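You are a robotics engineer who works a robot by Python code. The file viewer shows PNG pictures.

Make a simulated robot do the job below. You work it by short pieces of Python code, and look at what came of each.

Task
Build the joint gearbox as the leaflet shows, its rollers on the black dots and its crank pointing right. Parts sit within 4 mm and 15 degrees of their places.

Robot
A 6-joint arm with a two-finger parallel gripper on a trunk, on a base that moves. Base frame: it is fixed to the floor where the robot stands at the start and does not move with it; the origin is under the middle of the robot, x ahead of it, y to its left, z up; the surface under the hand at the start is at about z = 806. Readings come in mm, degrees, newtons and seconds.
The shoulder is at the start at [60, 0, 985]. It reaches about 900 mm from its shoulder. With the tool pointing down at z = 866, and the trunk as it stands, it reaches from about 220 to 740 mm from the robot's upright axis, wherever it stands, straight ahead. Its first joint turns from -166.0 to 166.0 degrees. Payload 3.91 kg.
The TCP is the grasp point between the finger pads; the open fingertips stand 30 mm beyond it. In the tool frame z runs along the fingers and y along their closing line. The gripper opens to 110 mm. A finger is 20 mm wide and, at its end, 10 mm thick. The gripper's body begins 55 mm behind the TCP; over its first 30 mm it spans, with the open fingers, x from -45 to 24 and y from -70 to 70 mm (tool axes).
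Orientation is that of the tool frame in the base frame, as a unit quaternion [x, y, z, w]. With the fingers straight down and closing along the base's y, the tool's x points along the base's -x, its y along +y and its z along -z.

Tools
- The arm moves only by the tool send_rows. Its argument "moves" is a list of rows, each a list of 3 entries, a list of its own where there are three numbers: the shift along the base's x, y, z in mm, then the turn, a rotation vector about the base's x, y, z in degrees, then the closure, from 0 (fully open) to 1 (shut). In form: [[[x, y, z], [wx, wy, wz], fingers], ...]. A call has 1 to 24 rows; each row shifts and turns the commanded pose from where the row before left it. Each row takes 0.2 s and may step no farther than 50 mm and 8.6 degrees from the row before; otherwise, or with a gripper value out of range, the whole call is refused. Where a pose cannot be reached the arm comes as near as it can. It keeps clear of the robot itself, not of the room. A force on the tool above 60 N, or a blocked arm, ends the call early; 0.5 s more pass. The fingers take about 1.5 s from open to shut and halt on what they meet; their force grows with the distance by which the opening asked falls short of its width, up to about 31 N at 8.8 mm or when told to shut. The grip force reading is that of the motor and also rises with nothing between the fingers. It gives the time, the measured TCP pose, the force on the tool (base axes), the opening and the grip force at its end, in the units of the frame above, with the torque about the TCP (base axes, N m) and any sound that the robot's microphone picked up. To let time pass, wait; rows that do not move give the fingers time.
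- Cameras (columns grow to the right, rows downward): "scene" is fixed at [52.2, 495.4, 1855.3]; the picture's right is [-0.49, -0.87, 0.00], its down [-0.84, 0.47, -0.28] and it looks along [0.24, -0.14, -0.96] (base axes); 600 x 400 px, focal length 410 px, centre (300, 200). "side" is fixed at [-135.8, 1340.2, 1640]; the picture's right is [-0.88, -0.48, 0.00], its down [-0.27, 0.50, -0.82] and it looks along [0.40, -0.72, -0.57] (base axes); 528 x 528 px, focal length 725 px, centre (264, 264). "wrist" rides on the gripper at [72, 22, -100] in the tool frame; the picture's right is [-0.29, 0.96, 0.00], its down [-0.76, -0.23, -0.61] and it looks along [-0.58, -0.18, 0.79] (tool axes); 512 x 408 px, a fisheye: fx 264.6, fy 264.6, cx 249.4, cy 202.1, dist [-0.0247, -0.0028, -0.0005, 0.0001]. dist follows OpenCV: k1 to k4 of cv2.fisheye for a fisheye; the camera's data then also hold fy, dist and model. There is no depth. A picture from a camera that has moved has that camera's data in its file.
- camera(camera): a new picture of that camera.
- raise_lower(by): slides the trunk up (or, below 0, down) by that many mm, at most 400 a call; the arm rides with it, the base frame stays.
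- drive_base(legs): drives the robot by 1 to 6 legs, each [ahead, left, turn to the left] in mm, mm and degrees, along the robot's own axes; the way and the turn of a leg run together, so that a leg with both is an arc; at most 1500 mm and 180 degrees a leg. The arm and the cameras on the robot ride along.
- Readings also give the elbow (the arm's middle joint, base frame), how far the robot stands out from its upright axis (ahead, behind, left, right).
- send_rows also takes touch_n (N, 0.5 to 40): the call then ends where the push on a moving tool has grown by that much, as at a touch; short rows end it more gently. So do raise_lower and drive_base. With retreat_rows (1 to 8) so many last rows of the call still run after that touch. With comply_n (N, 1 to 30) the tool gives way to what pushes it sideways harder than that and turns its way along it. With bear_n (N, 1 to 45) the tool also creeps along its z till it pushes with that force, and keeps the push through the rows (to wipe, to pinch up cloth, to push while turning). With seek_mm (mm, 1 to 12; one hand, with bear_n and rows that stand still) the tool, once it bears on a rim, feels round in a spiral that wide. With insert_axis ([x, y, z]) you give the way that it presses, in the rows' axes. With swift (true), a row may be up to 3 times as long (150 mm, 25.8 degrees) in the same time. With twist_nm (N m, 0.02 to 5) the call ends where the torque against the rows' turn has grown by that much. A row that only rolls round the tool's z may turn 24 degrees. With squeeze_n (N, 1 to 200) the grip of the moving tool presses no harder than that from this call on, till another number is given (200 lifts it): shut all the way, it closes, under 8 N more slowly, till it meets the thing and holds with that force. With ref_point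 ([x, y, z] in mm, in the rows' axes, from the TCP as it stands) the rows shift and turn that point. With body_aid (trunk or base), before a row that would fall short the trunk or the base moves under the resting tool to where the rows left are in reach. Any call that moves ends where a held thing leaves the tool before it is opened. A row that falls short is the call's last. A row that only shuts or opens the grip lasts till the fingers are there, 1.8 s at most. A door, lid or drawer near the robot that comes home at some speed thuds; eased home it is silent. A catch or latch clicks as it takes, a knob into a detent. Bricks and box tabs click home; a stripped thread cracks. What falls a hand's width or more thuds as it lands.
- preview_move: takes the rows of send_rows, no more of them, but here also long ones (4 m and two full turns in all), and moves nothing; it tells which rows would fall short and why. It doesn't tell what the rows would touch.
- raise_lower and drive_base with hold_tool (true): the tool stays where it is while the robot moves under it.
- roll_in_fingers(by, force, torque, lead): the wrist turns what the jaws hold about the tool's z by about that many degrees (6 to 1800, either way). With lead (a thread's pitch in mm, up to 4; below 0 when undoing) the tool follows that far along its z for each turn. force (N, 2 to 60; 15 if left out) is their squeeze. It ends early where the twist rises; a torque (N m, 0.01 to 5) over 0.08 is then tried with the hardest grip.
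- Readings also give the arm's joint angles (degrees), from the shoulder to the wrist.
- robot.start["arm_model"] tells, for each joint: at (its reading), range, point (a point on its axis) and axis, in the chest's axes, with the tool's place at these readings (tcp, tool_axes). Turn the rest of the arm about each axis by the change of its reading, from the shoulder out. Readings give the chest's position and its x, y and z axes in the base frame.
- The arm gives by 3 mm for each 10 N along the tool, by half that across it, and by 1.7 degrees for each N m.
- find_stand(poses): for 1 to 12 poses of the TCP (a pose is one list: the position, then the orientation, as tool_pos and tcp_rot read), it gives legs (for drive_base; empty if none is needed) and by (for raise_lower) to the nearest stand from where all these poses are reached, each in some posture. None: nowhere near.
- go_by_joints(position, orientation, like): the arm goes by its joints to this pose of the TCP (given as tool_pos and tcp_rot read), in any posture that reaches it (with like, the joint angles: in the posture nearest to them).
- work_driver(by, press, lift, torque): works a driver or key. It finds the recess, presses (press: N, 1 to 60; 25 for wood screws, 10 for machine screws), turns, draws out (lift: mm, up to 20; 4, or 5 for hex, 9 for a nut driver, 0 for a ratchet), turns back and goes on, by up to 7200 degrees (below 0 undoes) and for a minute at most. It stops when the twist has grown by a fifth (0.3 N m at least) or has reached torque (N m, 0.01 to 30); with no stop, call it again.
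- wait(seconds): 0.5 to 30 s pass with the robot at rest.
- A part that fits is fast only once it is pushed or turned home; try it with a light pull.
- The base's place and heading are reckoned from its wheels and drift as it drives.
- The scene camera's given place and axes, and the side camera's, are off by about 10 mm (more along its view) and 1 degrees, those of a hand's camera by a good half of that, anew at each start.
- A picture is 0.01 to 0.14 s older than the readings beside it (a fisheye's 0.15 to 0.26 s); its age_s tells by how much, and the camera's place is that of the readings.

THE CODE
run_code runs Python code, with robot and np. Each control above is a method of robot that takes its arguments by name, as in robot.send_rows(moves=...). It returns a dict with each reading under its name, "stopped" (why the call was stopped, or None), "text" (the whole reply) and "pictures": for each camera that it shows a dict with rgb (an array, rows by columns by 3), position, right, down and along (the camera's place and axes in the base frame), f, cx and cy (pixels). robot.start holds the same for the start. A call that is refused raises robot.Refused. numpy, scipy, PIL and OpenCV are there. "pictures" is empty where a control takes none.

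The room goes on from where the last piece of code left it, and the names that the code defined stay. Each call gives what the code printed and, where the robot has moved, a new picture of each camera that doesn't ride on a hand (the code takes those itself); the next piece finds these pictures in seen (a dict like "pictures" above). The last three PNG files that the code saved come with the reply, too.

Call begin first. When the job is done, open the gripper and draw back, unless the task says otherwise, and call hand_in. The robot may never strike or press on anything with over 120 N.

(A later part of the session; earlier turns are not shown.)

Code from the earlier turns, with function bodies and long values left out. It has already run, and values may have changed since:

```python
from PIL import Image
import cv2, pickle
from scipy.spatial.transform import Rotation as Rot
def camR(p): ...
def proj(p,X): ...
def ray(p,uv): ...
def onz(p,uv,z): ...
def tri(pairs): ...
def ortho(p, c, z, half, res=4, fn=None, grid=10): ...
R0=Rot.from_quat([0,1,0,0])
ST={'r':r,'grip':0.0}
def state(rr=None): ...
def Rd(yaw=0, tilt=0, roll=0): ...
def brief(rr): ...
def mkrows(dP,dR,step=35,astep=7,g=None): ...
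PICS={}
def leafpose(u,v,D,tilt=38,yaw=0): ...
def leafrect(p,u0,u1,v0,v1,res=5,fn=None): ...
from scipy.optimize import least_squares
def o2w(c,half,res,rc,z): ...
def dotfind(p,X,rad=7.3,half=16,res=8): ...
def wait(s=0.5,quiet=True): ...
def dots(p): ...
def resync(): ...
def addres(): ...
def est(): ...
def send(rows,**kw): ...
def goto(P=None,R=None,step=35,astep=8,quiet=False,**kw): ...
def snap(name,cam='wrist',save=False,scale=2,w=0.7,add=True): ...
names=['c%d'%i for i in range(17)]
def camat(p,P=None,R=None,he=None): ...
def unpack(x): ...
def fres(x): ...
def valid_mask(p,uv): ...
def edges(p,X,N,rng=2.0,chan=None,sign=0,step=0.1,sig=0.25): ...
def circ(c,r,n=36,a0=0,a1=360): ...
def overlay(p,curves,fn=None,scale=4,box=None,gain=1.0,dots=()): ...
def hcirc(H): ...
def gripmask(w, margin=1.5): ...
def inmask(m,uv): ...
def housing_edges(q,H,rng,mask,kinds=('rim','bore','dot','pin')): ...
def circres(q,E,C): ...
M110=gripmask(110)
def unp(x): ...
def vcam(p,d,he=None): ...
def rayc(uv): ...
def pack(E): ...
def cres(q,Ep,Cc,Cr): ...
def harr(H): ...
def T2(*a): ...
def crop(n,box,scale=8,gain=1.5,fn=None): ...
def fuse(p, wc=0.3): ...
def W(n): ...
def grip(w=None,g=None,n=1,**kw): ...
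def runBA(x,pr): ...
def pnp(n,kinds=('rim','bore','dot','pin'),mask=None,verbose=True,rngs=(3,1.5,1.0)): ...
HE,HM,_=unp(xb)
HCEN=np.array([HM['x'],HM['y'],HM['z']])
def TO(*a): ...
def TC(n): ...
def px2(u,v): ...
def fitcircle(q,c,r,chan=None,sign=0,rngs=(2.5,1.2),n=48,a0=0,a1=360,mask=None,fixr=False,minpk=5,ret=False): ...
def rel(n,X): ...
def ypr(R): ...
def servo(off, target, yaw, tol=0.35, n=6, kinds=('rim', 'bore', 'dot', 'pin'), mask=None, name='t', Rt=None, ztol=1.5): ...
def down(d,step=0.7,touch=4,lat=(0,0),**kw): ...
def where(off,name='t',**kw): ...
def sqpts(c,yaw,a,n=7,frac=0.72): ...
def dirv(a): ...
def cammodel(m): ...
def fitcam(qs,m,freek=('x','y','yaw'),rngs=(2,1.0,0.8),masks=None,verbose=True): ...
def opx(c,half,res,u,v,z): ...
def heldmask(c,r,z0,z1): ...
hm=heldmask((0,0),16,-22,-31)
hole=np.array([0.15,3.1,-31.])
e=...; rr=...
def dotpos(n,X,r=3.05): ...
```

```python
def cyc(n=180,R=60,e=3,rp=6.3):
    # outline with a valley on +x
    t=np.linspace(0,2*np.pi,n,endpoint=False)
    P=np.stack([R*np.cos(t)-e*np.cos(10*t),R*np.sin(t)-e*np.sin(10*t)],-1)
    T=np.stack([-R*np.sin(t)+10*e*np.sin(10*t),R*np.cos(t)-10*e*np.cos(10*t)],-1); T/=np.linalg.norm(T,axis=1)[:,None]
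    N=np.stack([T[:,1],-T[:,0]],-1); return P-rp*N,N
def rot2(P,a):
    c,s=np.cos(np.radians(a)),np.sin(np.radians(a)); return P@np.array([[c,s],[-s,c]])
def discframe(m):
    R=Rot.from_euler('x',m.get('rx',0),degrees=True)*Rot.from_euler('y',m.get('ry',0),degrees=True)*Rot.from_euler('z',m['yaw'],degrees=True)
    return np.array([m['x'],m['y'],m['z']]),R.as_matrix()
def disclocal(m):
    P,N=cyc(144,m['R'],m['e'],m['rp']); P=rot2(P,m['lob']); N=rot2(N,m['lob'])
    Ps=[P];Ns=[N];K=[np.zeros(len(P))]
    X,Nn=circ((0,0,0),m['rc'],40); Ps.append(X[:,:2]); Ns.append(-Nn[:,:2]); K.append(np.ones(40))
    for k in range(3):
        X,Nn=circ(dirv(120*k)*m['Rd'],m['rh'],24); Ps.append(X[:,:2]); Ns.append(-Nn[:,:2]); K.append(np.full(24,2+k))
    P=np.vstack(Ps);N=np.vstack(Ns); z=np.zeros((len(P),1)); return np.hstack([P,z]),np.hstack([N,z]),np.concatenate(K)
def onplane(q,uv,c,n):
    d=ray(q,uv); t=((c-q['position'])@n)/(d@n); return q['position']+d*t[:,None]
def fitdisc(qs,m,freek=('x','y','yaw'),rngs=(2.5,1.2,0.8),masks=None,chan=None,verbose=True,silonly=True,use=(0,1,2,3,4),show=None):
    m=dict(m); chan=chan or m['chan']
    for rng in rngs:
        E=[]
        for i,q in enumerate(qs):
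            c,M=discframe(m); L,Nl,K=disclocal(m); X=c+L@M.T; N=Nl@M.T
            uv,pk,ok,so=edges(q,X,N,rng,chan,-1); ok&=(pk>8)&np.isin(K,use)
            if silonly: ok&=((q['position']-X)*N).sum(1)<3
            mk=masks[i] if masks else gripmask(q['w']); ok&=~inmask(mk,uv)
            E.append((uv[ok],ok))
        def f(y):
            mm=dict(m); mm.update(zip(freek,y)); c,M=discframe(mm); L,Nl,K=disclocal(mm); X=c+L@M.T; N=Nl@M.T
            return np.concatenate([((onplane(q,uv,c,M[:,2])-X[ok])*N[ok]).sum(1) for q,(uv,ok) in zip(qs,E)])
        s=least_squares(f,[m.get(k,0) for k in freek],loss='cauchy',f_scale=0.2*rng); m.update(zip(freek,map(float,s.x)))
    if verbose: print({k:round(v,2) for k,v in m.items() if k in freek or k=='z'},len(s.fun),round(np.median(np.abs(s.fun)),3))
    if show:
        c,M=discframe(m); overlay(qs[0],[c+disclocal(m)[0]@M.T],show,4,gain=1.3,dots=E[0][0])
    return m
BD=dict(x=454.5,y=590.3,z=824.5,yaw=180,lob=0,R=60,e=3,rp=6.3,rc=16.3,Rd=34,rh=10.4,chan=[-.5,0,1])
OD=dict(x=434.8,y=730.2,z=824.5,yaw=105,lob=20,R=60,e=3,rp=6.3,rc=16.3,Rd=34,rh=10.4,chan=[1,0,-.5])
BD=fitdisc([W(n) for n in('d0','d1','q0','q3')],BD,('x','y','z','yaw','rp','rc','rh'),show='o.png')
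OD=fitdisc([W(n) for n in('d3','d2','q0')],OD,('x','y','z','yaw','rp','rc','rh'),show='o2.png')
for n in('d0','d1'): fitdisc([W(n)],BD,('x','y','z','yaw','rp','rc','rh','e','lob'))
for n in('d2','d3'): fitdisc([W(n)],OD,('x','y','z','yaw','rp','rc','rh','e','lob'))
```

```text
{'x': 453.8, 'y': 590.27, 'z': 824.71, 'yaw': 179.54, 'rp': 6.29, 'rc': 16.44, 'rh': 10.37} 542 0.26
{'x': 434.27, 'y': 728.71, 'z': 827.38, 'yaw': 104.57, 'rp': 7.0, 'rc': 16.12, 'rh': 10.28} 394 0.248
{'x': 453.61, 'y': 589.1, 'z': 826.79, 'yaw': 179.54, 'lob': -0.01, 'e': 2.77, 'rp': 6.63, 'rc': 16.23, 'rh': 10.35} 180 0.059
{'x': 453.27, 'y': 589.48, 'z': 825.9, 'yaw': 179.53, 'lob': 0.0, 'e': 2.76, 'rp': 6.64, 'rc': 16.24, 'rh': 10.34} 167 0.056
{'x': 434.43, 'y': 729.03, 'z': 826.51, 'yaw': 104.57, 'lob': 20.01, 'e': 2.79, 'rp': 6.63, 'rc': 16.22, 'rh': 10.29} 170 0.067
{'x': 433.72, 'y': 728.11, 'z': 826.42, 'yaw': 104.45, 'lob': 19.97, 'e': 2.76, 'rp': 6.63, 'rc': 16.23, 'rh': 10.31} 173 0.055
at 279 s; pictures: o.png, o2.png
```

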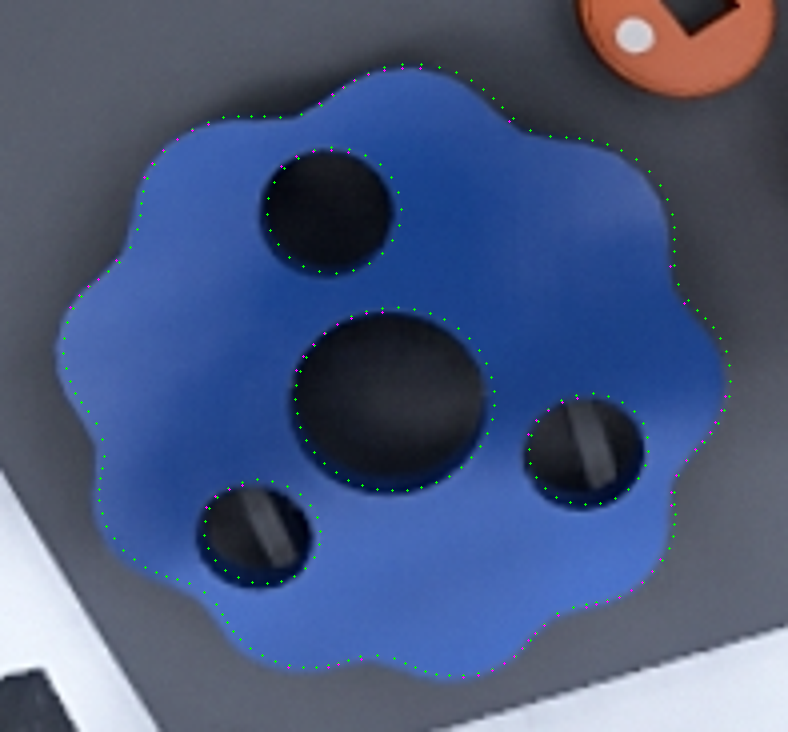

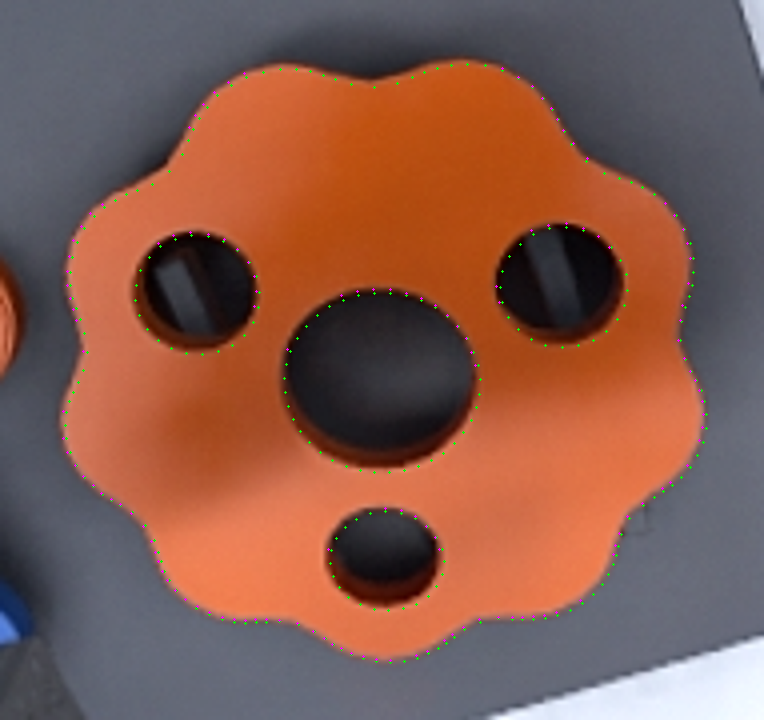

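```python
for m in(BD,OD): m.update(e=2.78,rp=6.63,rc=16.25,rh=10.35,z=826.4)
prof,profN=cyc(2880,60,2.78,6.63)
pins=np.array([60*dirv(36*k)[:2] for k in range(10)])-[2.8,0]   # in the disc's frame, valley 0 on pin 0
def rectdist(P,x0,x1,y0,y1):
    dx=np.maximum(np.maximum(x0-P[:,0],P[:,0]-x1),0); dy=np.maximum(np.maximum(y0-P[:,1],P[:,1]-y1),0); return np.hypot(dx,dy)
def evalg(phi,d,hw=10):
    # closing line along phi, shifted sideways by d. local: x lateral, y closing
    Q=rot2(prof,90-phi); Nn=rot2(profN,90-phi); Pn=rot2(pins,90-phi)
    s=np.abs(Q[:,0]-d)<=hw; i1=np.where(s)[0][np.argmax(Q[s,1])]; i2=np.where(s)[0][np.argmin(Q[s,1])]
    y1,y2=Q[i1,1],Q[i2,1]; mid=(y1+y2)/2
    cl=min(rectdist(Pn,d-10,d+10,y1,mid+65).min(),rectdist(Pn,d-10,d+10,mid-65,y2).min())-6
    a1=np.degrees(np.arctan2(Nn[i1,0],Nn[i1,1])); a2=np.degrees(np.arctan2(Nn[i2,0],-Nn[i2,1]))
    return dict(phi=phi,d=d,w=y1-y2,mid=mid,cl=cl,x1=Q[i1,0]-d,x2=Q[i2,0]-d,a1=a1,a2=a2)
res=[evalg(phi,d) for phi in np.arange(0,180,1.) for d in np.arange(-26,26.1,1)]
good=[g for g in res if g['w']<109.7 and g['cl']>0.3]
for g in sorted(good,key=lambda g:-min(g['cl'],(110-g['w'])/2))[:40]: print({k:round(float(v),1) for k,v in g.items()})
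print('centred'); 
for g in sorted([g for g in res if abs(g['d'])<5 and g['cl']>0.5],key=lambda g:g['w'])[:12]: print({k:round(float(v),1) for k,v in g.items()})
```

```text
{'phi': 36.0, 'd': -19.0, 'w': 104.0, 'mid': 0.7, 'cl': 1.4, 'x1': 2.8, 'x2': 10.0, 'a1': 0.1, 'a2': -37.0}
{'phi': 144.0, 'd': -19.0, 'w': 104.0, 'mid': -0.7, 'cl': 1.4, 'x1': 10.0, 'x2': 2.8, 'a1': -37.0, 'a2': 0.1}
{'phi': 72.0, 'd': -20.0, 'w': 101.5, 'mid': 0.7, 'cl': 1.3, 'x1': 1.2, 'x2': -1.1, 'a1': -0.1, 'a2': 0.1}
{'phi': 108.0, 'd': -20.0, 'w': 101.5, 'mid': -0.7, 'cl': 1.3, 'x1': -1.1, 'x2': 1.2, 'a1': 0.1, 'a2': -0.1}
{'phi': 143.0, 'd': -20.0, 'w': 104.0, 'mid': -1.0, 'cl': 1.3, 'x1': 9.9, 'x2': 4.3, 'a1': -37.7, 'a2': -0.1}
{'phi': 37.0, 'd': -20.0, 'w': 104.0, 'mid': 1.0, 'cl': 1.3, 'x1': 4.3, 'x2': 9.9, 'a1': -0.1, 'a2': -37.7}
{'phi': 0.0, 'd': -18.0, 'w': 107.7, 'mid': -0.1, 'cl': 1.7, 'x1': 4.4, 'x2': 9.9, 'a1': 0.2, 'a2': -29.9}
{'phi': 0.0, 'd': 18.0, 'w': 107.7, 'mid': -0.1, 'cl': 1.7, 'x1': -4.4, 'x2': -9.9, 'a1': -0.2, 'a2': 29.9}
{'phi': 142.0, 'd': -21.0, 'w': 104.0, 'mid': -1.2, 'cl': 1.1, 'x1': 9.9, 'x2': 6.0, 'a1': -38.6, 'a2': -0.0}
{'phi': 38.0, 'd': -21.0, 'w': 104.0, 'mid': 1.2, 'cl': 1.1, 'x1': 6.0, 'x2': 9.9, 'a1': -0.0, 'a2': -38.6}
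{'phi': 3.0, 'd': -21.0, 'w': 107.8, 'mid': 0.5, 'cl': 1.1, 'x1': 9.3, 'x2': 9.9, 'a1': 0.0, 'a2': -33.6}
{'phi': 177.0, 'd': -21.0, 'w': 107.8, 'mid': -0.5, 'cl': 1.1, 'x1': 9.9, 'x2': 9.3, 'a1': -33.6, 'a2': 0.0}
{'phi': 178.0, 'd': -20.0, 'w': 107.8, 'mid': -0.3, 'cl': 1.8, 'x1': 10.0, 'x2': 7.6, 'a1': -32.2, 'a2': -0.0}
{'phi': 2.0, 'd': -20.0, 'w': 107.8, 'mid': 0.3, 'cl': 1.8, 'x1': 7.6, 'x2': 10.0, 'a1': -0.0, 'a2': -32.2}
{'phi': 1.0, 'd': -19.0, 'w': 107.8, 'mid': 0.1, 'cl': 1.8, 'x1': 5.9, 'x2': 10.0, 'a1': -0.1, 'a2': -30.9}
{'phi': 179.0, 'd': -19.0, 'w': 107.8, 'mid': -0.1, 'cl': 1.8, 'x1': 10.0, 'x2': 5.9, 'a1': -30.9, 'a2': -0.1}
{'phi': 107.0, 'd': -21.0, 'w': 101.5, 'mid': -1.0, 'cl': 1.0, 'x1': -0.7, 'x2': 2.9, 'a1': -0.2, 'a2': 0.1}
{'phi': 73.0, 'd': -21.0, 'w': 101.5, 'mid': 1.0, 'cl': 1.0, 'x1': 2.9, 'x2': -0.7, 'a1': 0.1, 'a2': -0.2}
{'phi': 72.0, 'd': -21.0, 'w': 101.5, 'mid': 0.7, 'cl': 1.0, 'x1': 2.2, 'x2': -0.1, 'a1': -0.1, 'a2': 0.1}
{'phi': 108.0, 'd': -21.0, 'w': 101.5, 'mid': -0.7, 'cl': 1.0, 'x1': -0.1, 'x2': 2.2, 'a1': 0.1, 'a2': -0.1}
{'phi': 36.0, 'd': -20.0, 'w': 103.2, 'mid': 1.1, 'cl': 0.9, 'x1': 3.8, 'x2': 9.9, 'a1': 0.1, 'a2': -34.7}
{'phi': 144.0, 'd': -20.0, 'w': 103.2, 'mid': -1.1, 'cl': 0.9, 'x1': 9.9, 'x2': 3.8, 'a1': -34.7, 'a2': 0.1}
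{'phi': 0.0, 'd': -17.0, 'w': 108.3, 'mid': -0.4, 'cl': 1.0, 'x1': 3.4, 'x2': 10.0, 'a1': 0.2, 'a2': -25.8}
{'phi': 0.0, 'd': 17.0, 'w': 108.3, 'mid': -0.4, 'cl': 1.0, 'x1': -3.4, 'x2': -10.0, 'a1': -0.2, 'a2': 25.8}
{'phi': 179.0, 'd': -18.0, 'w': 108.3, 'mid': 0.2, 'cl': 0.9, 'x1': 9.9, 'x2': 4.9, 'a1': -27.2, 'a2': -0.1}
{'phi': 1.0, 'd': -18.0, 'w': 108.3, 'mid': -0.2, 'cl': 0.9, 'x1': 4.9, 'x2': 9.9, 'a1': -0.1, 'a2': -27.2}
{'phi': 178.0, 'd': -19.0, 'w': 108.4, 'mid': 0.0, 'cl': 0.8, 'x1': 10.0, 'x2': 6.6, 'a1': -28.2, 'a2': -0.0}
{'phi': 2.0, 'd': -19.0, 'w': 108.4, 'mid': -0.0, 'cl': 0.8, 'x1': 6.6, 'x2': 10.0, 'a1': -0.0, 'a2': -28.2}
{'phi': 37.0, 'd': -21.0, 'w': 103.3, 'mid': 1.3, 'cl': 0.8, 'x1': 5.3, 'x2': 10.0, 'a1': -0.1, 'a2': -35.3}
{'phi': 143.0, 'd': -21.0, 'w': 103.3, 'mid': -1.3, 'cl': 0.8, 'x1': 10.0, 'x2': 5.3, 'a1': -35.3, 'a2': -0.1}
{'phi': 3.0, 'd': -22.0, 'w': 107.1, 'mid': 0.9, 'cl': 0.7, 'x1': 9.9, 'x2': 9.9, 'a1': -1.3, 'a2': -37.5}
{'phi': 177.0, 'd': -22.0, 'w': 107.1, 'mid': -0.9, 'cl': 0.7, 'x1': 9.9, 'x2': 9.9, 'a1': -37.5, 'a2': -1.3}
{'phi': 177.0, 'd': -20.0, 'w': 108.4, 'mid': -0.2, 'cl': 0.7, 'x1': 9.9, 'x2': 8.3, 'a1': -29.7, 'a2': 0.0}
{'phi': 3.0, 'd': -20.0, 'w': 108.4, 'mid': 0.2, 'cl': 0.7, 'x1': 8.3, 'x2': 9.9, 'a1': 0.0, 'a2': -29.7}
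{'phi': 2.0, 'd': -21.0, 'w': 107.1, 'mid': 0.6, 'cl': 0.7, 'x1': 8.6, 'x2': 10.0, 'a1': -0.0, 'a2': -36.2}
{'phi': 178.0, 'd': -21.0, 'w': 107.1, 'mid': -0.6, 'cl': 0.7, 'x1': 10.0, 'x2': 8.6, 'a1': -36.2, 'a2': -0.0}
{'phi': 1.0, 'd': -20.0, 'w': 107.2, 'mid': 0.4, 'cl': 0.6, 'x1': 6.9, 'x2': 10.0, 'a1': -0.1, 'a2': -34.9}
{'phi': 179.0, 'd': -20.0, 'w': 107.2, 'mid': -0.4, 'cl': 0.6, 'x1': 10.0, 'x2': 6.9, 'a1': -34.9, 'a2': -0.1}
{'phi': 0.0, 'd': -19.0, 'w': 107.1, 'mid': 0.2, 'cl': 0.6, 'x1': 5.4, 'x2': 10.0, 'a1': 0.2, 'a2': -33.5}
{'phi': 0.0, 'd': 19.0, 'w': 107.1, 'mid': 0.2, 'cl': 0.6, 'x1': -5.4, 'x2': -10.0, 'a1': -0.2, 'a2': 33.5}
centred
{'phi': 160.0, 'd': -1.0, 'w': 109.6, 'mid': -1.3, 'cl': 0.6, 'x1': -9.9, 'x2': 1.0, 'a1': 9.9, 'a2': 0.0}
{'phi': 20.0, 'd': -1.0, 'w': 109.6, 'mid': 1.3, 'cl': 0.6, 'x1': 1.0, 'x2': -9.9, 'a1': 0.0, 'a2': 9.9}
{'phi': 19.0, 'd': 0.0, 'w': 109.8, 'mid': 1.2, 'cl': 0.6, 'x1': -0.7, 'x2': -10.0, 'a1': -0.0, 'a2': 10.9}
{'phi': 161.0, 'd': 0.0, 'w': 109.8, 'mid': -1.2, 'cl': 0.6, 'x1': -10.0, 'x2': -0.7, 'a1': 10.9, 'a2': -0.0}
{'phi': 18.0, 'd': 1.0, 'w': 109.9, 'mid': 1.2, 'cl': 0.7, 'x1': -2.4, 'x2': -9.9, 'a1': -0.1, 'a2': 12.2}
{'phi': 162.0, 'd': 1.0, 'w': 109.9, 'mid': -1.2, 'cl': 0.7, 'x1': -9.9, 'x2': -2.4, 'a1': 12.2, 'a2': -0.1}
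{'phi': 19.0, 'd': -1.0, 'w': 110.0, 'mid': 1.2, 'cl': 1.6, 'x1': 0.3, 'x2': -10.0, 'a1': -0.0, 'a2': 7.2}
{'phi': 161.0, 'd': -1.0, 'w': 110.0, 'mid': -1.2, 'cl': 1.6, 'x1': -10.0, 'x2': 0.3, 'a1': 7.2, 'a2': -0.0}
{'phi': 19.0, 'd': -2.0, 'w': 110.1, 'mid': 1.1, 'cl': 0.6, 'x1': 1.3, 'x2': -9.9, 'a1': -0.0, 'a2': 3.9}
{'phi': 161.0, 'd': -2.0, 'w': 110.1, 'mid': -1.1, 'cl': 0.6, 'x1': -9.9, 'x2': 1.3, 'a1': 3.9, 'a2': -0.0}
{'phi': 18.0, 'd': 0.0, 'w': 110.1, 'mid': 1.1, 'cl': 1.7, 'x1': -1.4, 'x2': -9.9, 'a1': -0.1, 'a2': 8.7}
{'phi': 162.0, 'd': 0.0, 'w': 110.1, 'mid': -1.1, 'cl': 1.7, 'x1': -9.9, 'x2': -1.4, 'a1': 8.7, 'a2': -0.1}
at 279 s; pictures: none, as the robot has not moved
```

```python
for ph in(70,71,72,73,74):
    print([ (d,round(evalg(ph,d)['cl'],2)) for d in(-22,-21,-20.5,-20,-19.5,-19,-18)])
def handdisc(n,m0,freek=('x','y','z','yaw'),**kw):
    # m0 in world -> fit in the hand's yaw-0 frame
    P,R=fuse(PICS[n]); m=dict(m0); c=rel(n,[m0['x'],m0['y'],m0['z']]); m.update(x=c[0],y=c[1],z=c[2],yaw=m0['yaw']-ypr(R)[0])
    return fitdisc([TC(n)],m,freek,**kw)
def handmove(dxyz,dyaw=0,step=6,**kw):
    P,R=est(); d=(R*R0.inv()).apply(dxyz)
    rr=send(mkrows(d,Rot.from_euler('z',dyaw,degrees=True),step,5),**kw); return rr
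BD.update(x=453.5,y=589.3,yaw=179.54-240)
gy=BD['yaw']+162; g=evalg(72,-20.3); print(g)
WANT=np.array([-20.3,g['mid']])   # disc centre in the hand's yaw-0 axes
G=np.array([BD['x'],BD['y'],0])-Rot.from_euler('z',gy,degrees=True).apply([*WANT,0]); print(G,gy)
goto([G[0],G[1],900],Rd(gy))
goto([G[0],G[1],862],Rd(gy),step=12); snap('d4',save=True)
m=handdisc('d4',BD,show='o.png')
```

```text
[(-22, np.float64(-1.82)), (-21, np.float64(-0.82)), (-20.5, np.float64(-0.32)), (-20, np.float64(-0.73)), (-19.5, np.float64(-1.23)), (-19, np.float64(-1.73)), (-18, np.float64(-2.73))]
[(-22, np.float64(-0.92)), (-21, np.float64(0.07)), (-20.5, np.float64(0.57)), (-20, np.float64(0.31)), (-19.5, np.float64(-0.19)), (-19, np.float64(-0.69)), (-18, np.float64(-1.69))]
[(-22, np.float64(-0.03)), (-21, np.float64(0.96)), (-20.5, np.float64(1.46)), (-20, np.float64(1.34)), (-19.5, np.float64(0.84)), (-19, np.float64(0.34)), (-18, np.float64(-0.66))]
[(-22, np.float64(0.16)), (-21, np.float64(1.01)), (-20.5, np.float64(0.78)), (-20, np.float64(0.28)), (-19.5, np.float64(-0.22)), (-19, np.float64(-0.72)), (-18, np.float64(-1.72))]
[(-22, np.float64(-0.73)), (-21, np.float64(0.11)), (-20.5, np.float64(-0.29)), (-20, np.float64(-0.79)), (-19.5, np.float64(-1.29)), (-19, np.float64(-1.79)), (-18, np.float64(-2.79))]
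{'phi': 72, 'd': -20.3, 'w': np.float64(101.54068241860442), 'mid': np.float64(0.6968626703024796), 'cl': np.float64(1.637041754373561), 'x1': np.float64(1.497505325643452), 'x2': np.float64(-0.7987906680120105), 'a1': np.float64(-0.1144938699513432), 'a2': np.float64(0.10799496863562802)}
[450.12 609.33   0.  ] 101.53999999999999
t281.7 pos [449.1 609.5 900.2] yaw/pitch/roll [101.93   0.14   0.18] F [-0.4, -0.2, -0.8] T [-0.01, 0.01, -0.05] w 109.9 gf 0.0 stop: None 
t282.9 pos [450.  609.6 861.2] yaw/pitch/roll [101.77   0.14   0.18] F [1.0, -0.6, 0.1] T [0.01, 0.03, 0.0] w 109.9 gf 0.0 stop: None 
{'x': -20.59, 'y': 0.39, 'z': -36.28, 'yaw': -162.18} 179 0.073
at 284 s; pictures: scene, side, d4.png, o.png
```

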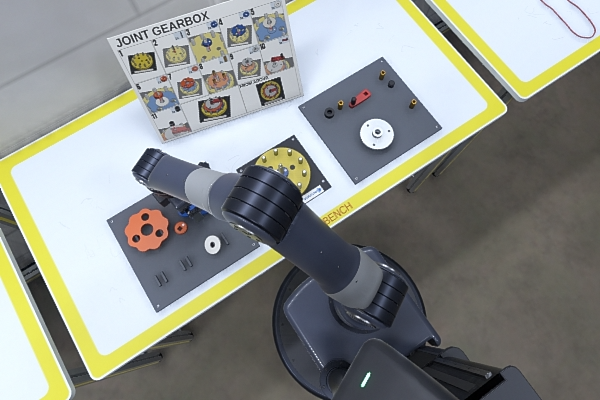

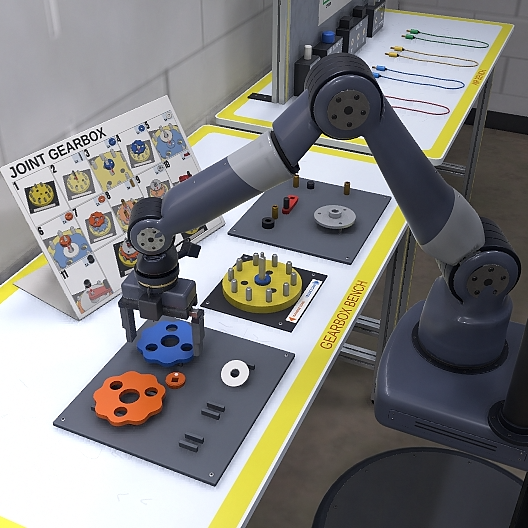

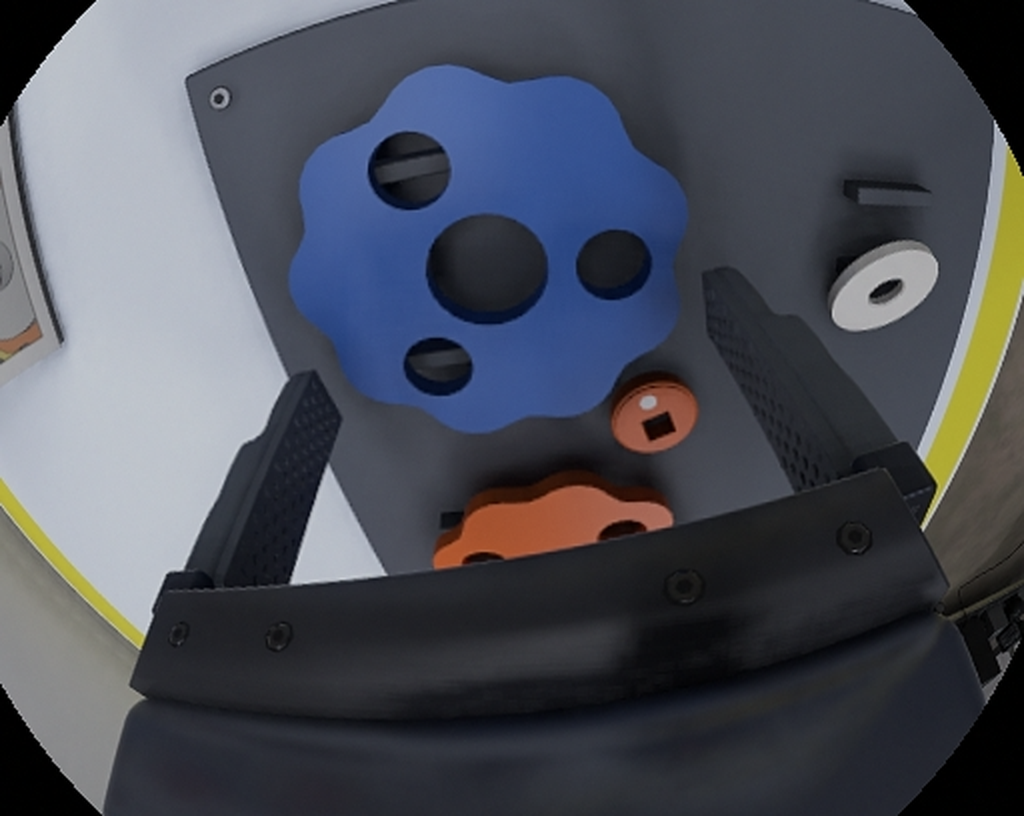

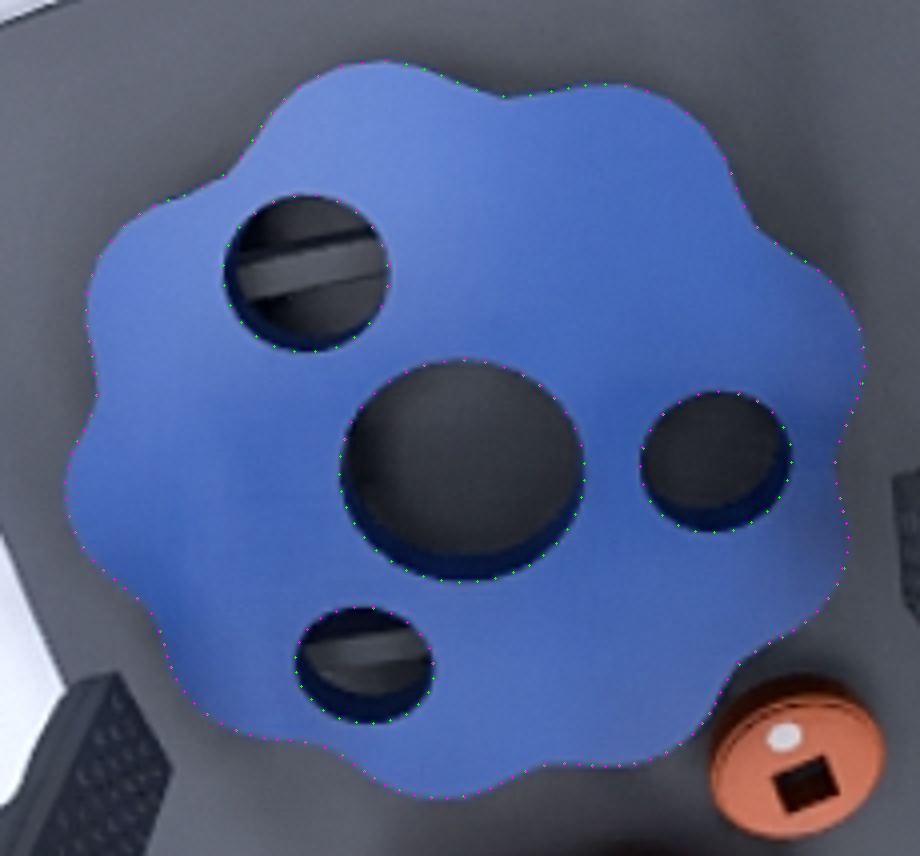

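```python
def align_disc(m,want,wyaw,wz=-22.2,n=5,tol=0.3):
    for i in range(n):
        snap('t'); m=fitdisc([TC('t')],m,('x','y','z','yaw'))
        e=np.array([m['x']-want[0],m['y']-want[1],m['z']-wz]); ey=m['yaw']-wyaw
        if abs(e[0])<tol and abs(e[1])<1.2 and abs(e[2])<0.6 and abs(ey)<0.5: break
        if i==n-1: break
        P,R=est(); d=(R*R0.inv()).apply(e); g=ST['grip']
        send([[[0,0,3],[0,0,0],g],[d+[0,0,-3],[0,0,ey if abs(ey)>0.4 else 0],g]])
        m=dict(m,x=want[0],y=want[1],z=wz)
    return m
d=(est()[1]*R0.inv()).apply([m['x']-WANT[0],m['y']-WANT[1],0])
down(-22.2-m['z'],step=1.5,touch=3,lat=d[:2])
m=align_disc(dict(m,z=-22.2),WANT,-162)
```

```text
t286.0 pos [451.  609.4 848. ] yaw/pitch/roll [101.77   0.14   0.18] F [0.2, 0.5, -0.1] T [0.0, 0.04, 0.0] w 109.9 gf 0.1 stop: None 
{'x': -20.16, 'y': 1.12, 'z': -21.8, 'yaw': -162.09} 158 0.074
at 287 s; pictures: scene, side
```

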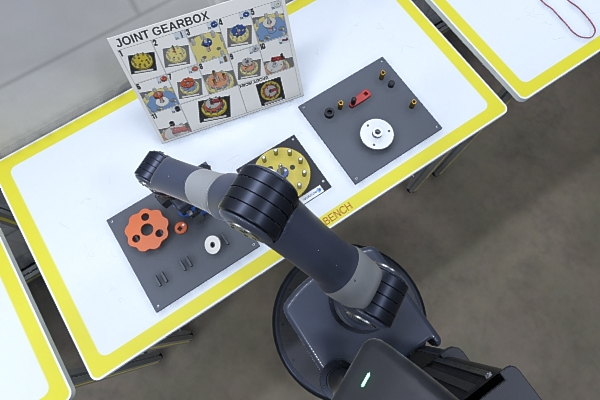

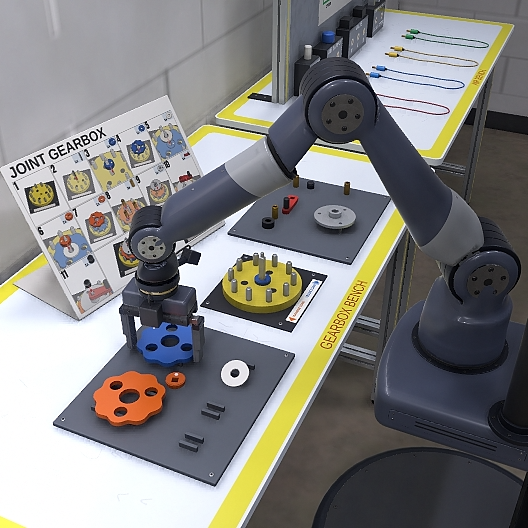

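```python
brief(grip(g=1.0,squeeze_n=6)); brief(grip(g=1.0,squeeze_n=200,n=3))
F6=('x','y','z','yaw','rx','ry')
snap('t'); m=fitdisc([TC('t')],m,F6)
goto(est()[0]+[0,0,5],step=1.5); snap('t'); m=fitdisc([TC('t')],m,F6)
wait(2); snap('d5',save=True); m=fitdisc([TC('d5')],m,F6); print(ST['r']['mean force'],ST['r']['torque'])
```

```text
t288.2 pos [451.2 609.4 848.5] yaw/pitch/roll [101.61  -0.12   0.39] F [0.1, -0.4, 2.9] T [-0.03, 0.11, 0.05] w 101.0 gf 6.1 stop: None 
t288.9 pos [451.1 609.4 848.5] yaw/pitch/roll [101.61  -0.03   0.32] F [-0.1, 0.1, 2.7] T [-0.04, 0.12, -0.03] w 100.6 gf 29.3 stop: None 
{'x': -20.23, 'y': 0.98, 'z': -22.29, 'yaw': -162.35, 'rx': -0.39, 'ry': 0.01} 153 0.059
t290.7 pos [450.3 610.8 851.7] yaw/pitch/roll [101.61  -0.12   0.39] F [-0.5, -0.3, -1.5] T [0.06, 0.03, -0.02] w 100.6 gf 29.3 stop: None 
{'x': -20.23, 'y': 0.98, 'z': -22.28, 'yaw': -162.32, 'rx': -0.38, 'ry': -0.0} 153 0.057
{'x': -20.23, 'y': 0.98, 'z': -22.3, 'yaw': -162.33, 'rx': -0.37, 'ry': -0.02} 153 0.054
[0.23, -0.1, -1.51] [0.03, 0.03, -0.02]
at 294 s; pictures: scene, side, d5.png
```

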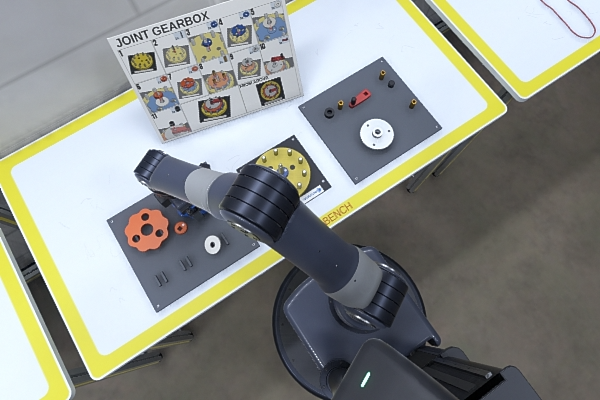

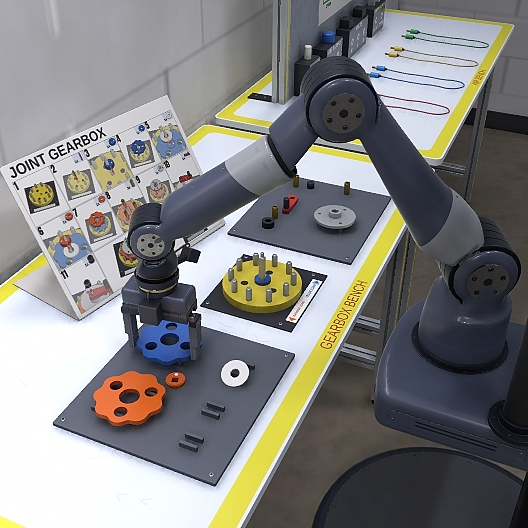

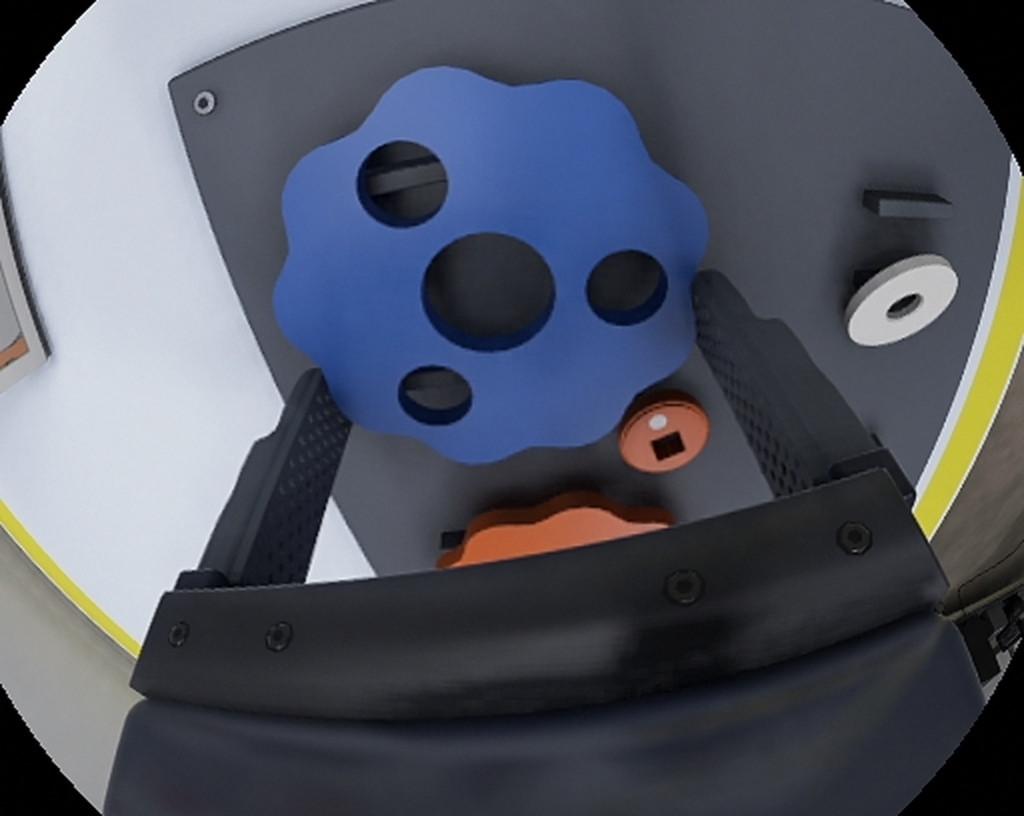

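```python
HDISC=dict(m)
for n in names: pnp(n,verbose=False)
AX=dirv(4.43); AY=dirv(94.43)   # housing axes: away, left
def hpt(a,b,z): return HCEN+AX*a+AY*b+np.array([0,0,z])
im=ortho(W('c7'),HCEN[:2],804,120,4,'o.png',20)
for n in('c7','c0'):
    pass
PL=dict(z=-16.,f=82.,b=-100.,l=92.,r=-92.,ya=0.)
print([ (np.array(onz(W('c7'),proj(W('c7'),np.array(X)),804))-HCEN)@np.array([AX,AY]).T for X in [(480,280,804)]])
```

```text
[array([ 71.78, -82.67])]
at 294 s; pictures: o.png
```

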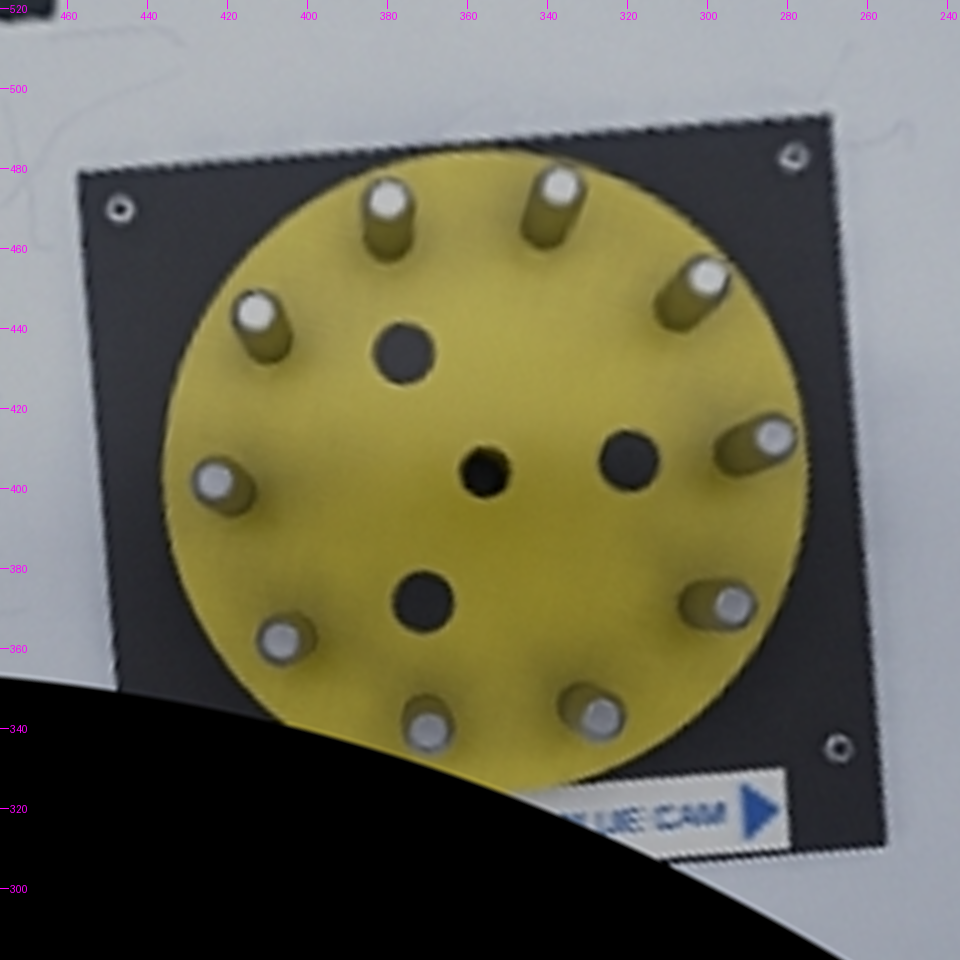

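```python
PL=dict(z=-16.,f=84.3,b=-98.9,l=94.4,r=-94.6,sz=-15.5,sa=74.5,sb=84.4,sr=3.4,lz=-16.,la=-78.5,ll=72.,lr=-72.)
def platesites(p):
    X=[];N=[];K=[];S=[]
    def add(x,n,k,s): X.append(x);N.append(n);K.append(k);S.append(s)
    for t in np.linspace(-88,88,30):
        add(hpt(p['f'],t,p['z']),AX,0,1)
    for t in np.r_[np.linspace(-90,-76,5),np.linspace(76,90,5)]: add(hpt(p['b'],t,p['z']),-AX,0,1)
    for t in np.linspace(-93,78,30):
        add(hpt(t,p['l'],p['z']),AY,0,1); add(hpt(t,p['r'],p['z']),-AY,0,1)
    for sa in(-1,1):
        for sb in(-1,1):
            for x,n in zip(*circ(hpt(sa*p['sa'],sb*p['sb'],p['sz']),p['sr'],12)): add(x,n,1,-1)
    return np.array(X),np.array(N),np.array(K),np.array(S)
def behindhousing(q,X):
    # is the sight line to X blocked by the yellow housing or its pins?
    d=q['position']-X; bl=np.zeros(len(X),bool)
    for z,r in((0,78),(-8,78),(12,68),(25,68)):
        Y=X+d*((HCEN[2]+z-X[:,2])/d[:,2])[:,None]; bl|=np.linalg.norm(Y[:,:2]-HCEN[:2],axis=1)<r
    return bl
def plate_edges(q,p,rng,mask):
    X,N,K,S=platesites(p); uv=np.zeros((len(X),2)); ok=np.zeros(len(X),bool)
    for k,sg,mp,rg in((0,1,30,rng),(1,-1,15,min(rng,1.2))):
        s=K==k; u,pk,o,so=edges(q,X[s],N[s],rg,[.33,.33,.33],sg); uv[s]=u; ok[s]=o&(pk>mp)
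    ok&=~inmask(mask,uv)&~behindhousing(q,X)
    ok&=(K==1)|(((q['position']-X)*N).sum(1)<0)
    return uv,ok
pk_=['z','f','b','l','r','sz','sa','sb','sr']
for rng in(2.5,1.2,1):
    qs=[W(n) for n in names]; E=[plate_edges(q,PL,rng,M110) for q in qs]
    def f(y):
        X,N,K,S=platesites(dict(PL,**dict(zip(pk_,y))))
        return np.concatenate([((onz(q,uv[ok],X[ok,2])-X[ok])*N[ok]).sum(1) for q,(uv,ok) in zip(qs,E)])
    s=least_squares(f,[PL[k] for k in pk_],loss='cauchy',f_scale=0.25); PL.update(zip(pk_,map(float,s.x)))
    print({k:round(PL[k],2) for k in pk_},len(s.fun),np.median(np.abs(s.fun)))
PS=platesites(PL)
def pnp(n,kinds=('rim','bore','dot','pin'),mask=None,verbose=True,rngs=(3,1.5,1.0),show=None):
    p=PICS[n]; P0,R0_=fuse(p); d=np.zeros(6); Cc,Cr=harr(HM)
    m=gripmask(p['w']); 
    if mask is not None: m=m|mask
    cam=lambda d: camat(p,P0+d[:3],Rot.from_rotvec(np.radians(d[3:]))*R0_)
    wp=1/np.array([.7,.7,.7,.1,.1,.1])**2
    for rng in rngs:
        Eh=housing_edges(cam(d),HM,rng,m,kinds); Ep=pack(Eh) if Eh else None
        uv,ok=plate_edges(cam(d),PL,rng,m); rc=rayc(uv[ok]); X=PS[0][ok]; N=PS[1][ok]
        def rr(d):
            q=cam(d); dd=rc@camR(q); Y=q['position']+dd*((X[:,2]-q['position'][2])/dd[:,2])[:,None]
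            r=((Y-X)*N).sum(1); return r if Ep is None else np.r_[cres(q,Ep,Cc,Cr),r]
        for it in range(4):
            r0=rr(d); J=np.array([(rr(d+1e-4*np.eye(6)[j])-r0)/1e-4 for j in range(6)]).T
            w=1/0.4**2/(1+(r0/(0.25*rng))**2); A=J.T@(J*w[:,None])+np.diag(wp)
            d=d-np.linalg.solve(A,J.T@(w*r0)+wp*d)
    p['VP']=P0+d[:3]; p['VR']=Rot.from_rotvec(np.radians(d[3:]))*R0_
    if verbose: print(n,'pnp',p['VP'],ypr(p['VR']),'d',d,'n',len(r0),ok.sum(),'med %.2f'%np.median(np.abs(r0)),'sd',np.sqrt(np.diag(np.linalg.inv(A)))[:3])
    if show: overlay(W(n),[circ(c,r,int(max(12,r)))[0] for k,c,r in hcirc(HM)]+[PS[0]],show,3,box=(60,0,460,300),gain=1.2,dots=np.vstack([uv[ok]]+[u for i,u in Eh]))
    return p['VP'],p['VR']
for n in('c0','c2','c10','z0'):
    print(PICS[n]['VP']); pnp(n,kinds=())
def discmask(m):
    q=camat({'model':'fisheye','dist':PICS['c0']['dist']},np.zeros(3),R0); mk=np.zeros((408,512),np.uint8)
    c,M=discframe(m); L,Nl,K=disclocal(m); L=L[K==0]+Nl[K==0]*1.5
    for dz in(0,-4,-8): cv2.fillPoly(mk,[proj(q,c+(L+[0,0,dz])@M.T).astype(np.int32)],1)
    return mk>0
hm=discmask(HDISC)
goto(est()[0]+[0,0,95],step=20,quiet=True)
fy=HM['ph']-HDISC['yaw']; DC=HCEN+dirv(HM['ph']+0.8)*2.8
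dof=np.array([HDISC['x'],HDISC['y'],HDISC['z']-8])
G=DC-Rot.from_euler('z',fy,degrees=True).apply(dof); print(fy,G)
goto([G[0],G[1],945],Rd(fy),step=25); snap('t'); pnp('t',mask=hm,show='o.png'); fitdisc([TC('t')],HDISC,F6);
```

```text
{'z': -16.9, 'f': 84.82, 'b': -99.82, 'l': 94.86, 'r': -94.82, 'sz': -14.92, 'sa': 73.92, 'sb': 83.98, 'sr': 3.44} 1511 0.15254953450154438
{'z': -16.88, 'f': 84.82, 'b': -99.79, 'l': 94.85, 'r': -94.8, 'sz': -14.89, 'sa': 73.92, 'sb': 83.97, 'sr': 3.46} 1522 0.15033213687001482
{'z': -16.88, 'f': 84.82, 'b': -99.79, 'l': 94.85, 'r': -94.8, 'sz': -14.89, 'sa': 73.92, 'sb': 83.97, 'sr': 3.45} 1518 0.1486988857253852
[413.87 359.69 904.27]
c0 pnp [413.79 359.78 904.14] [-0.14 -0.1   0.14] d [ 0.04  0.29  0.05  0.02 -0.01 -0.03] n 83 83 med 0.10 sd [0.24 0.22 0.12]
[404.4  370.48 903.84]
c2 pnp [404.36 370.56 903.89] [90.06  0.08  0.1 ] d [ 0.51  0.64  0.5   0.03 -0.02 -0.01] n 67 67 med 0.12 sd [0.22 0.23 0.18]
[403.31 349.82 904.39]
c10 pnp [403.19 350.09 904.41] [-89.91   0.08  -0.13] d [ 0.37  0.35 -0.07  0.    0.01  0.05] n 80 80 med 0.13 sd [0.2  0.2  0.12]
[401.12 384.64 863.27]
z0 pnp [401.05 384.52 863.24] [ 4.51 -0.03 -0.2 ] d [ 0.43 -0.47 -0.14 -0.    0.02 -0.06] n 86 86 med 0.10 sd [0.14 0.15 0.11]
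76.76247278179768 [407.89 373.56 850.61]
t298.5 pos [407.6 373.7 942.9] yaw/pitch/roll [76.68  0.36  0.28] F [0.1, 0.9, -1.6] T [0.01, -0.02, -0.02] w 100.6 gf 29.8 stop: None 
t pnp [408.28 373.84 943.51] [76.59  0.2   0.3 ] d [-0.01 -0.09 -0.21  0.03  0.06 -0.11] n 108 49 med 0.07 sd [0.2  0.2  0.17]
{'x': -20.16, 'y': 0.96, 'z': -23.07, 'yaw': -162.17, 'rx': 1.09, 'ry': 0.24} 130 0.147
at 299 s; pictures: scene, side, o.png
```

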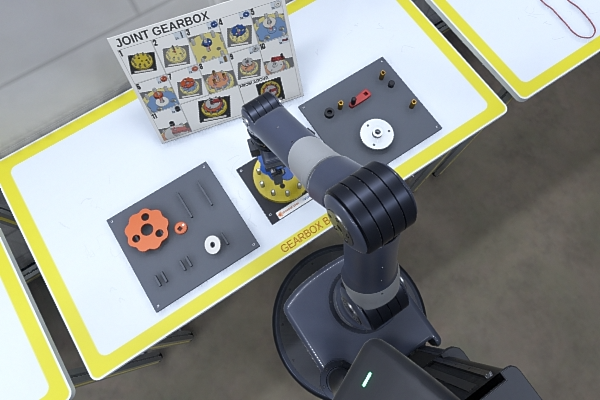

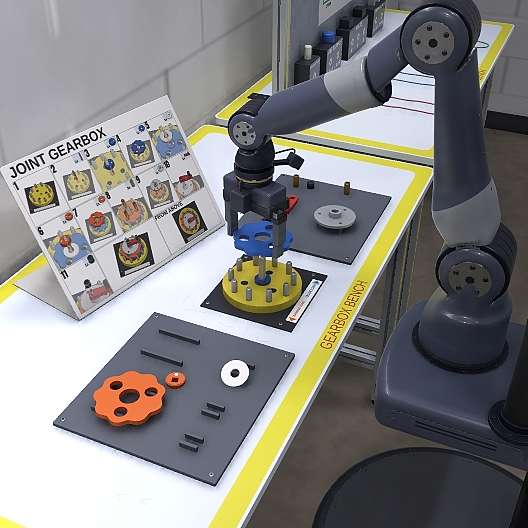

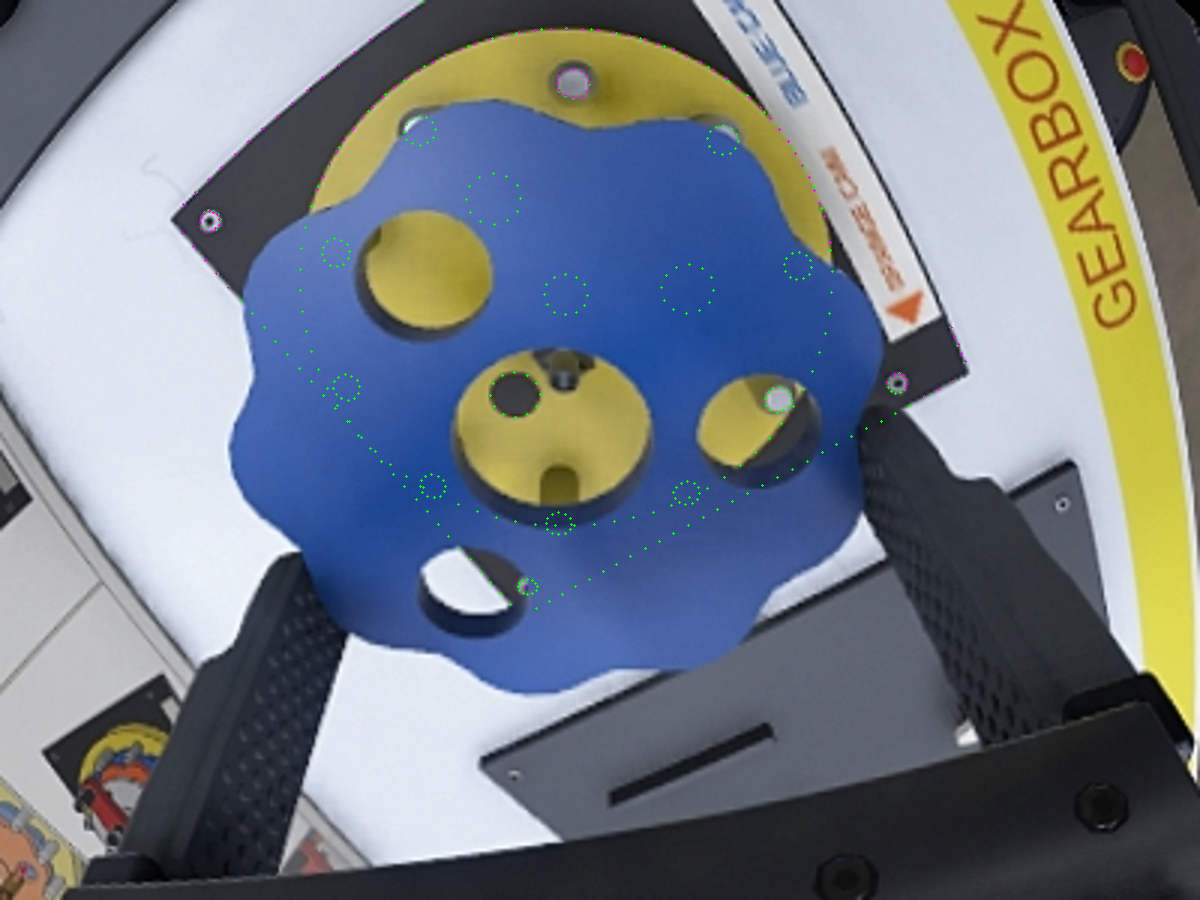

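```python
HDISC['chan']=[-1,0,1]
for n in('d5','t'): fitdisc([TC(n)],HDISC,F6)
rr=down(58,step=4,touch=3)
P,R,e=servo(dof,DC+[0,0,28],fy,mask=hm,tol=0.45)
pnp('t',mask=hm,show='o.png'); fitdisc([TC('t')],HDISC,F6);
```

```text
{'x': -20.22, 'y': 0.98, 'z': -22.29, 'yaw': -162.31, 'rx': -0.36, 'ry': -0.06} 154 0.055
{'x': -20.26, 'y': 0.97, 'z': -22.49, 'yaw': -162.37, 'rx': -0.29, 'ry': -0.13} 155 0.08
t302.6 pos [407.4 373.  886.3] yaw/pitch/roll [76.68  0.36  0.28] F [1.1, -0.3, -1.4] T [0.0, -0.01, 0.01] w 100.6 gf 29.2 stop: None 
 servo err [ 0.82  0.57 -8.53] rot [ 0.12 -0.29  0.15]
 servo err [-0.2  -0.12 -0.54] rot [ 0.1  -0.32  0.16]
t pnp [408.31 373.72 879.08] [76.6   0.18  0.29] d [ 0.54  0.2   0.59  0.04 -0.02 -0.06] n 162 64 med 0.06 sd [0.1  0.09 0.09]
{'x': -20.18, 'y': 0.96, 'z': -22.46, 'yaw': -162.35, 'rx': -0.39, 'ry': -0.11} 154 0.066
at 305 s; pictures: scene, side, o.png
```

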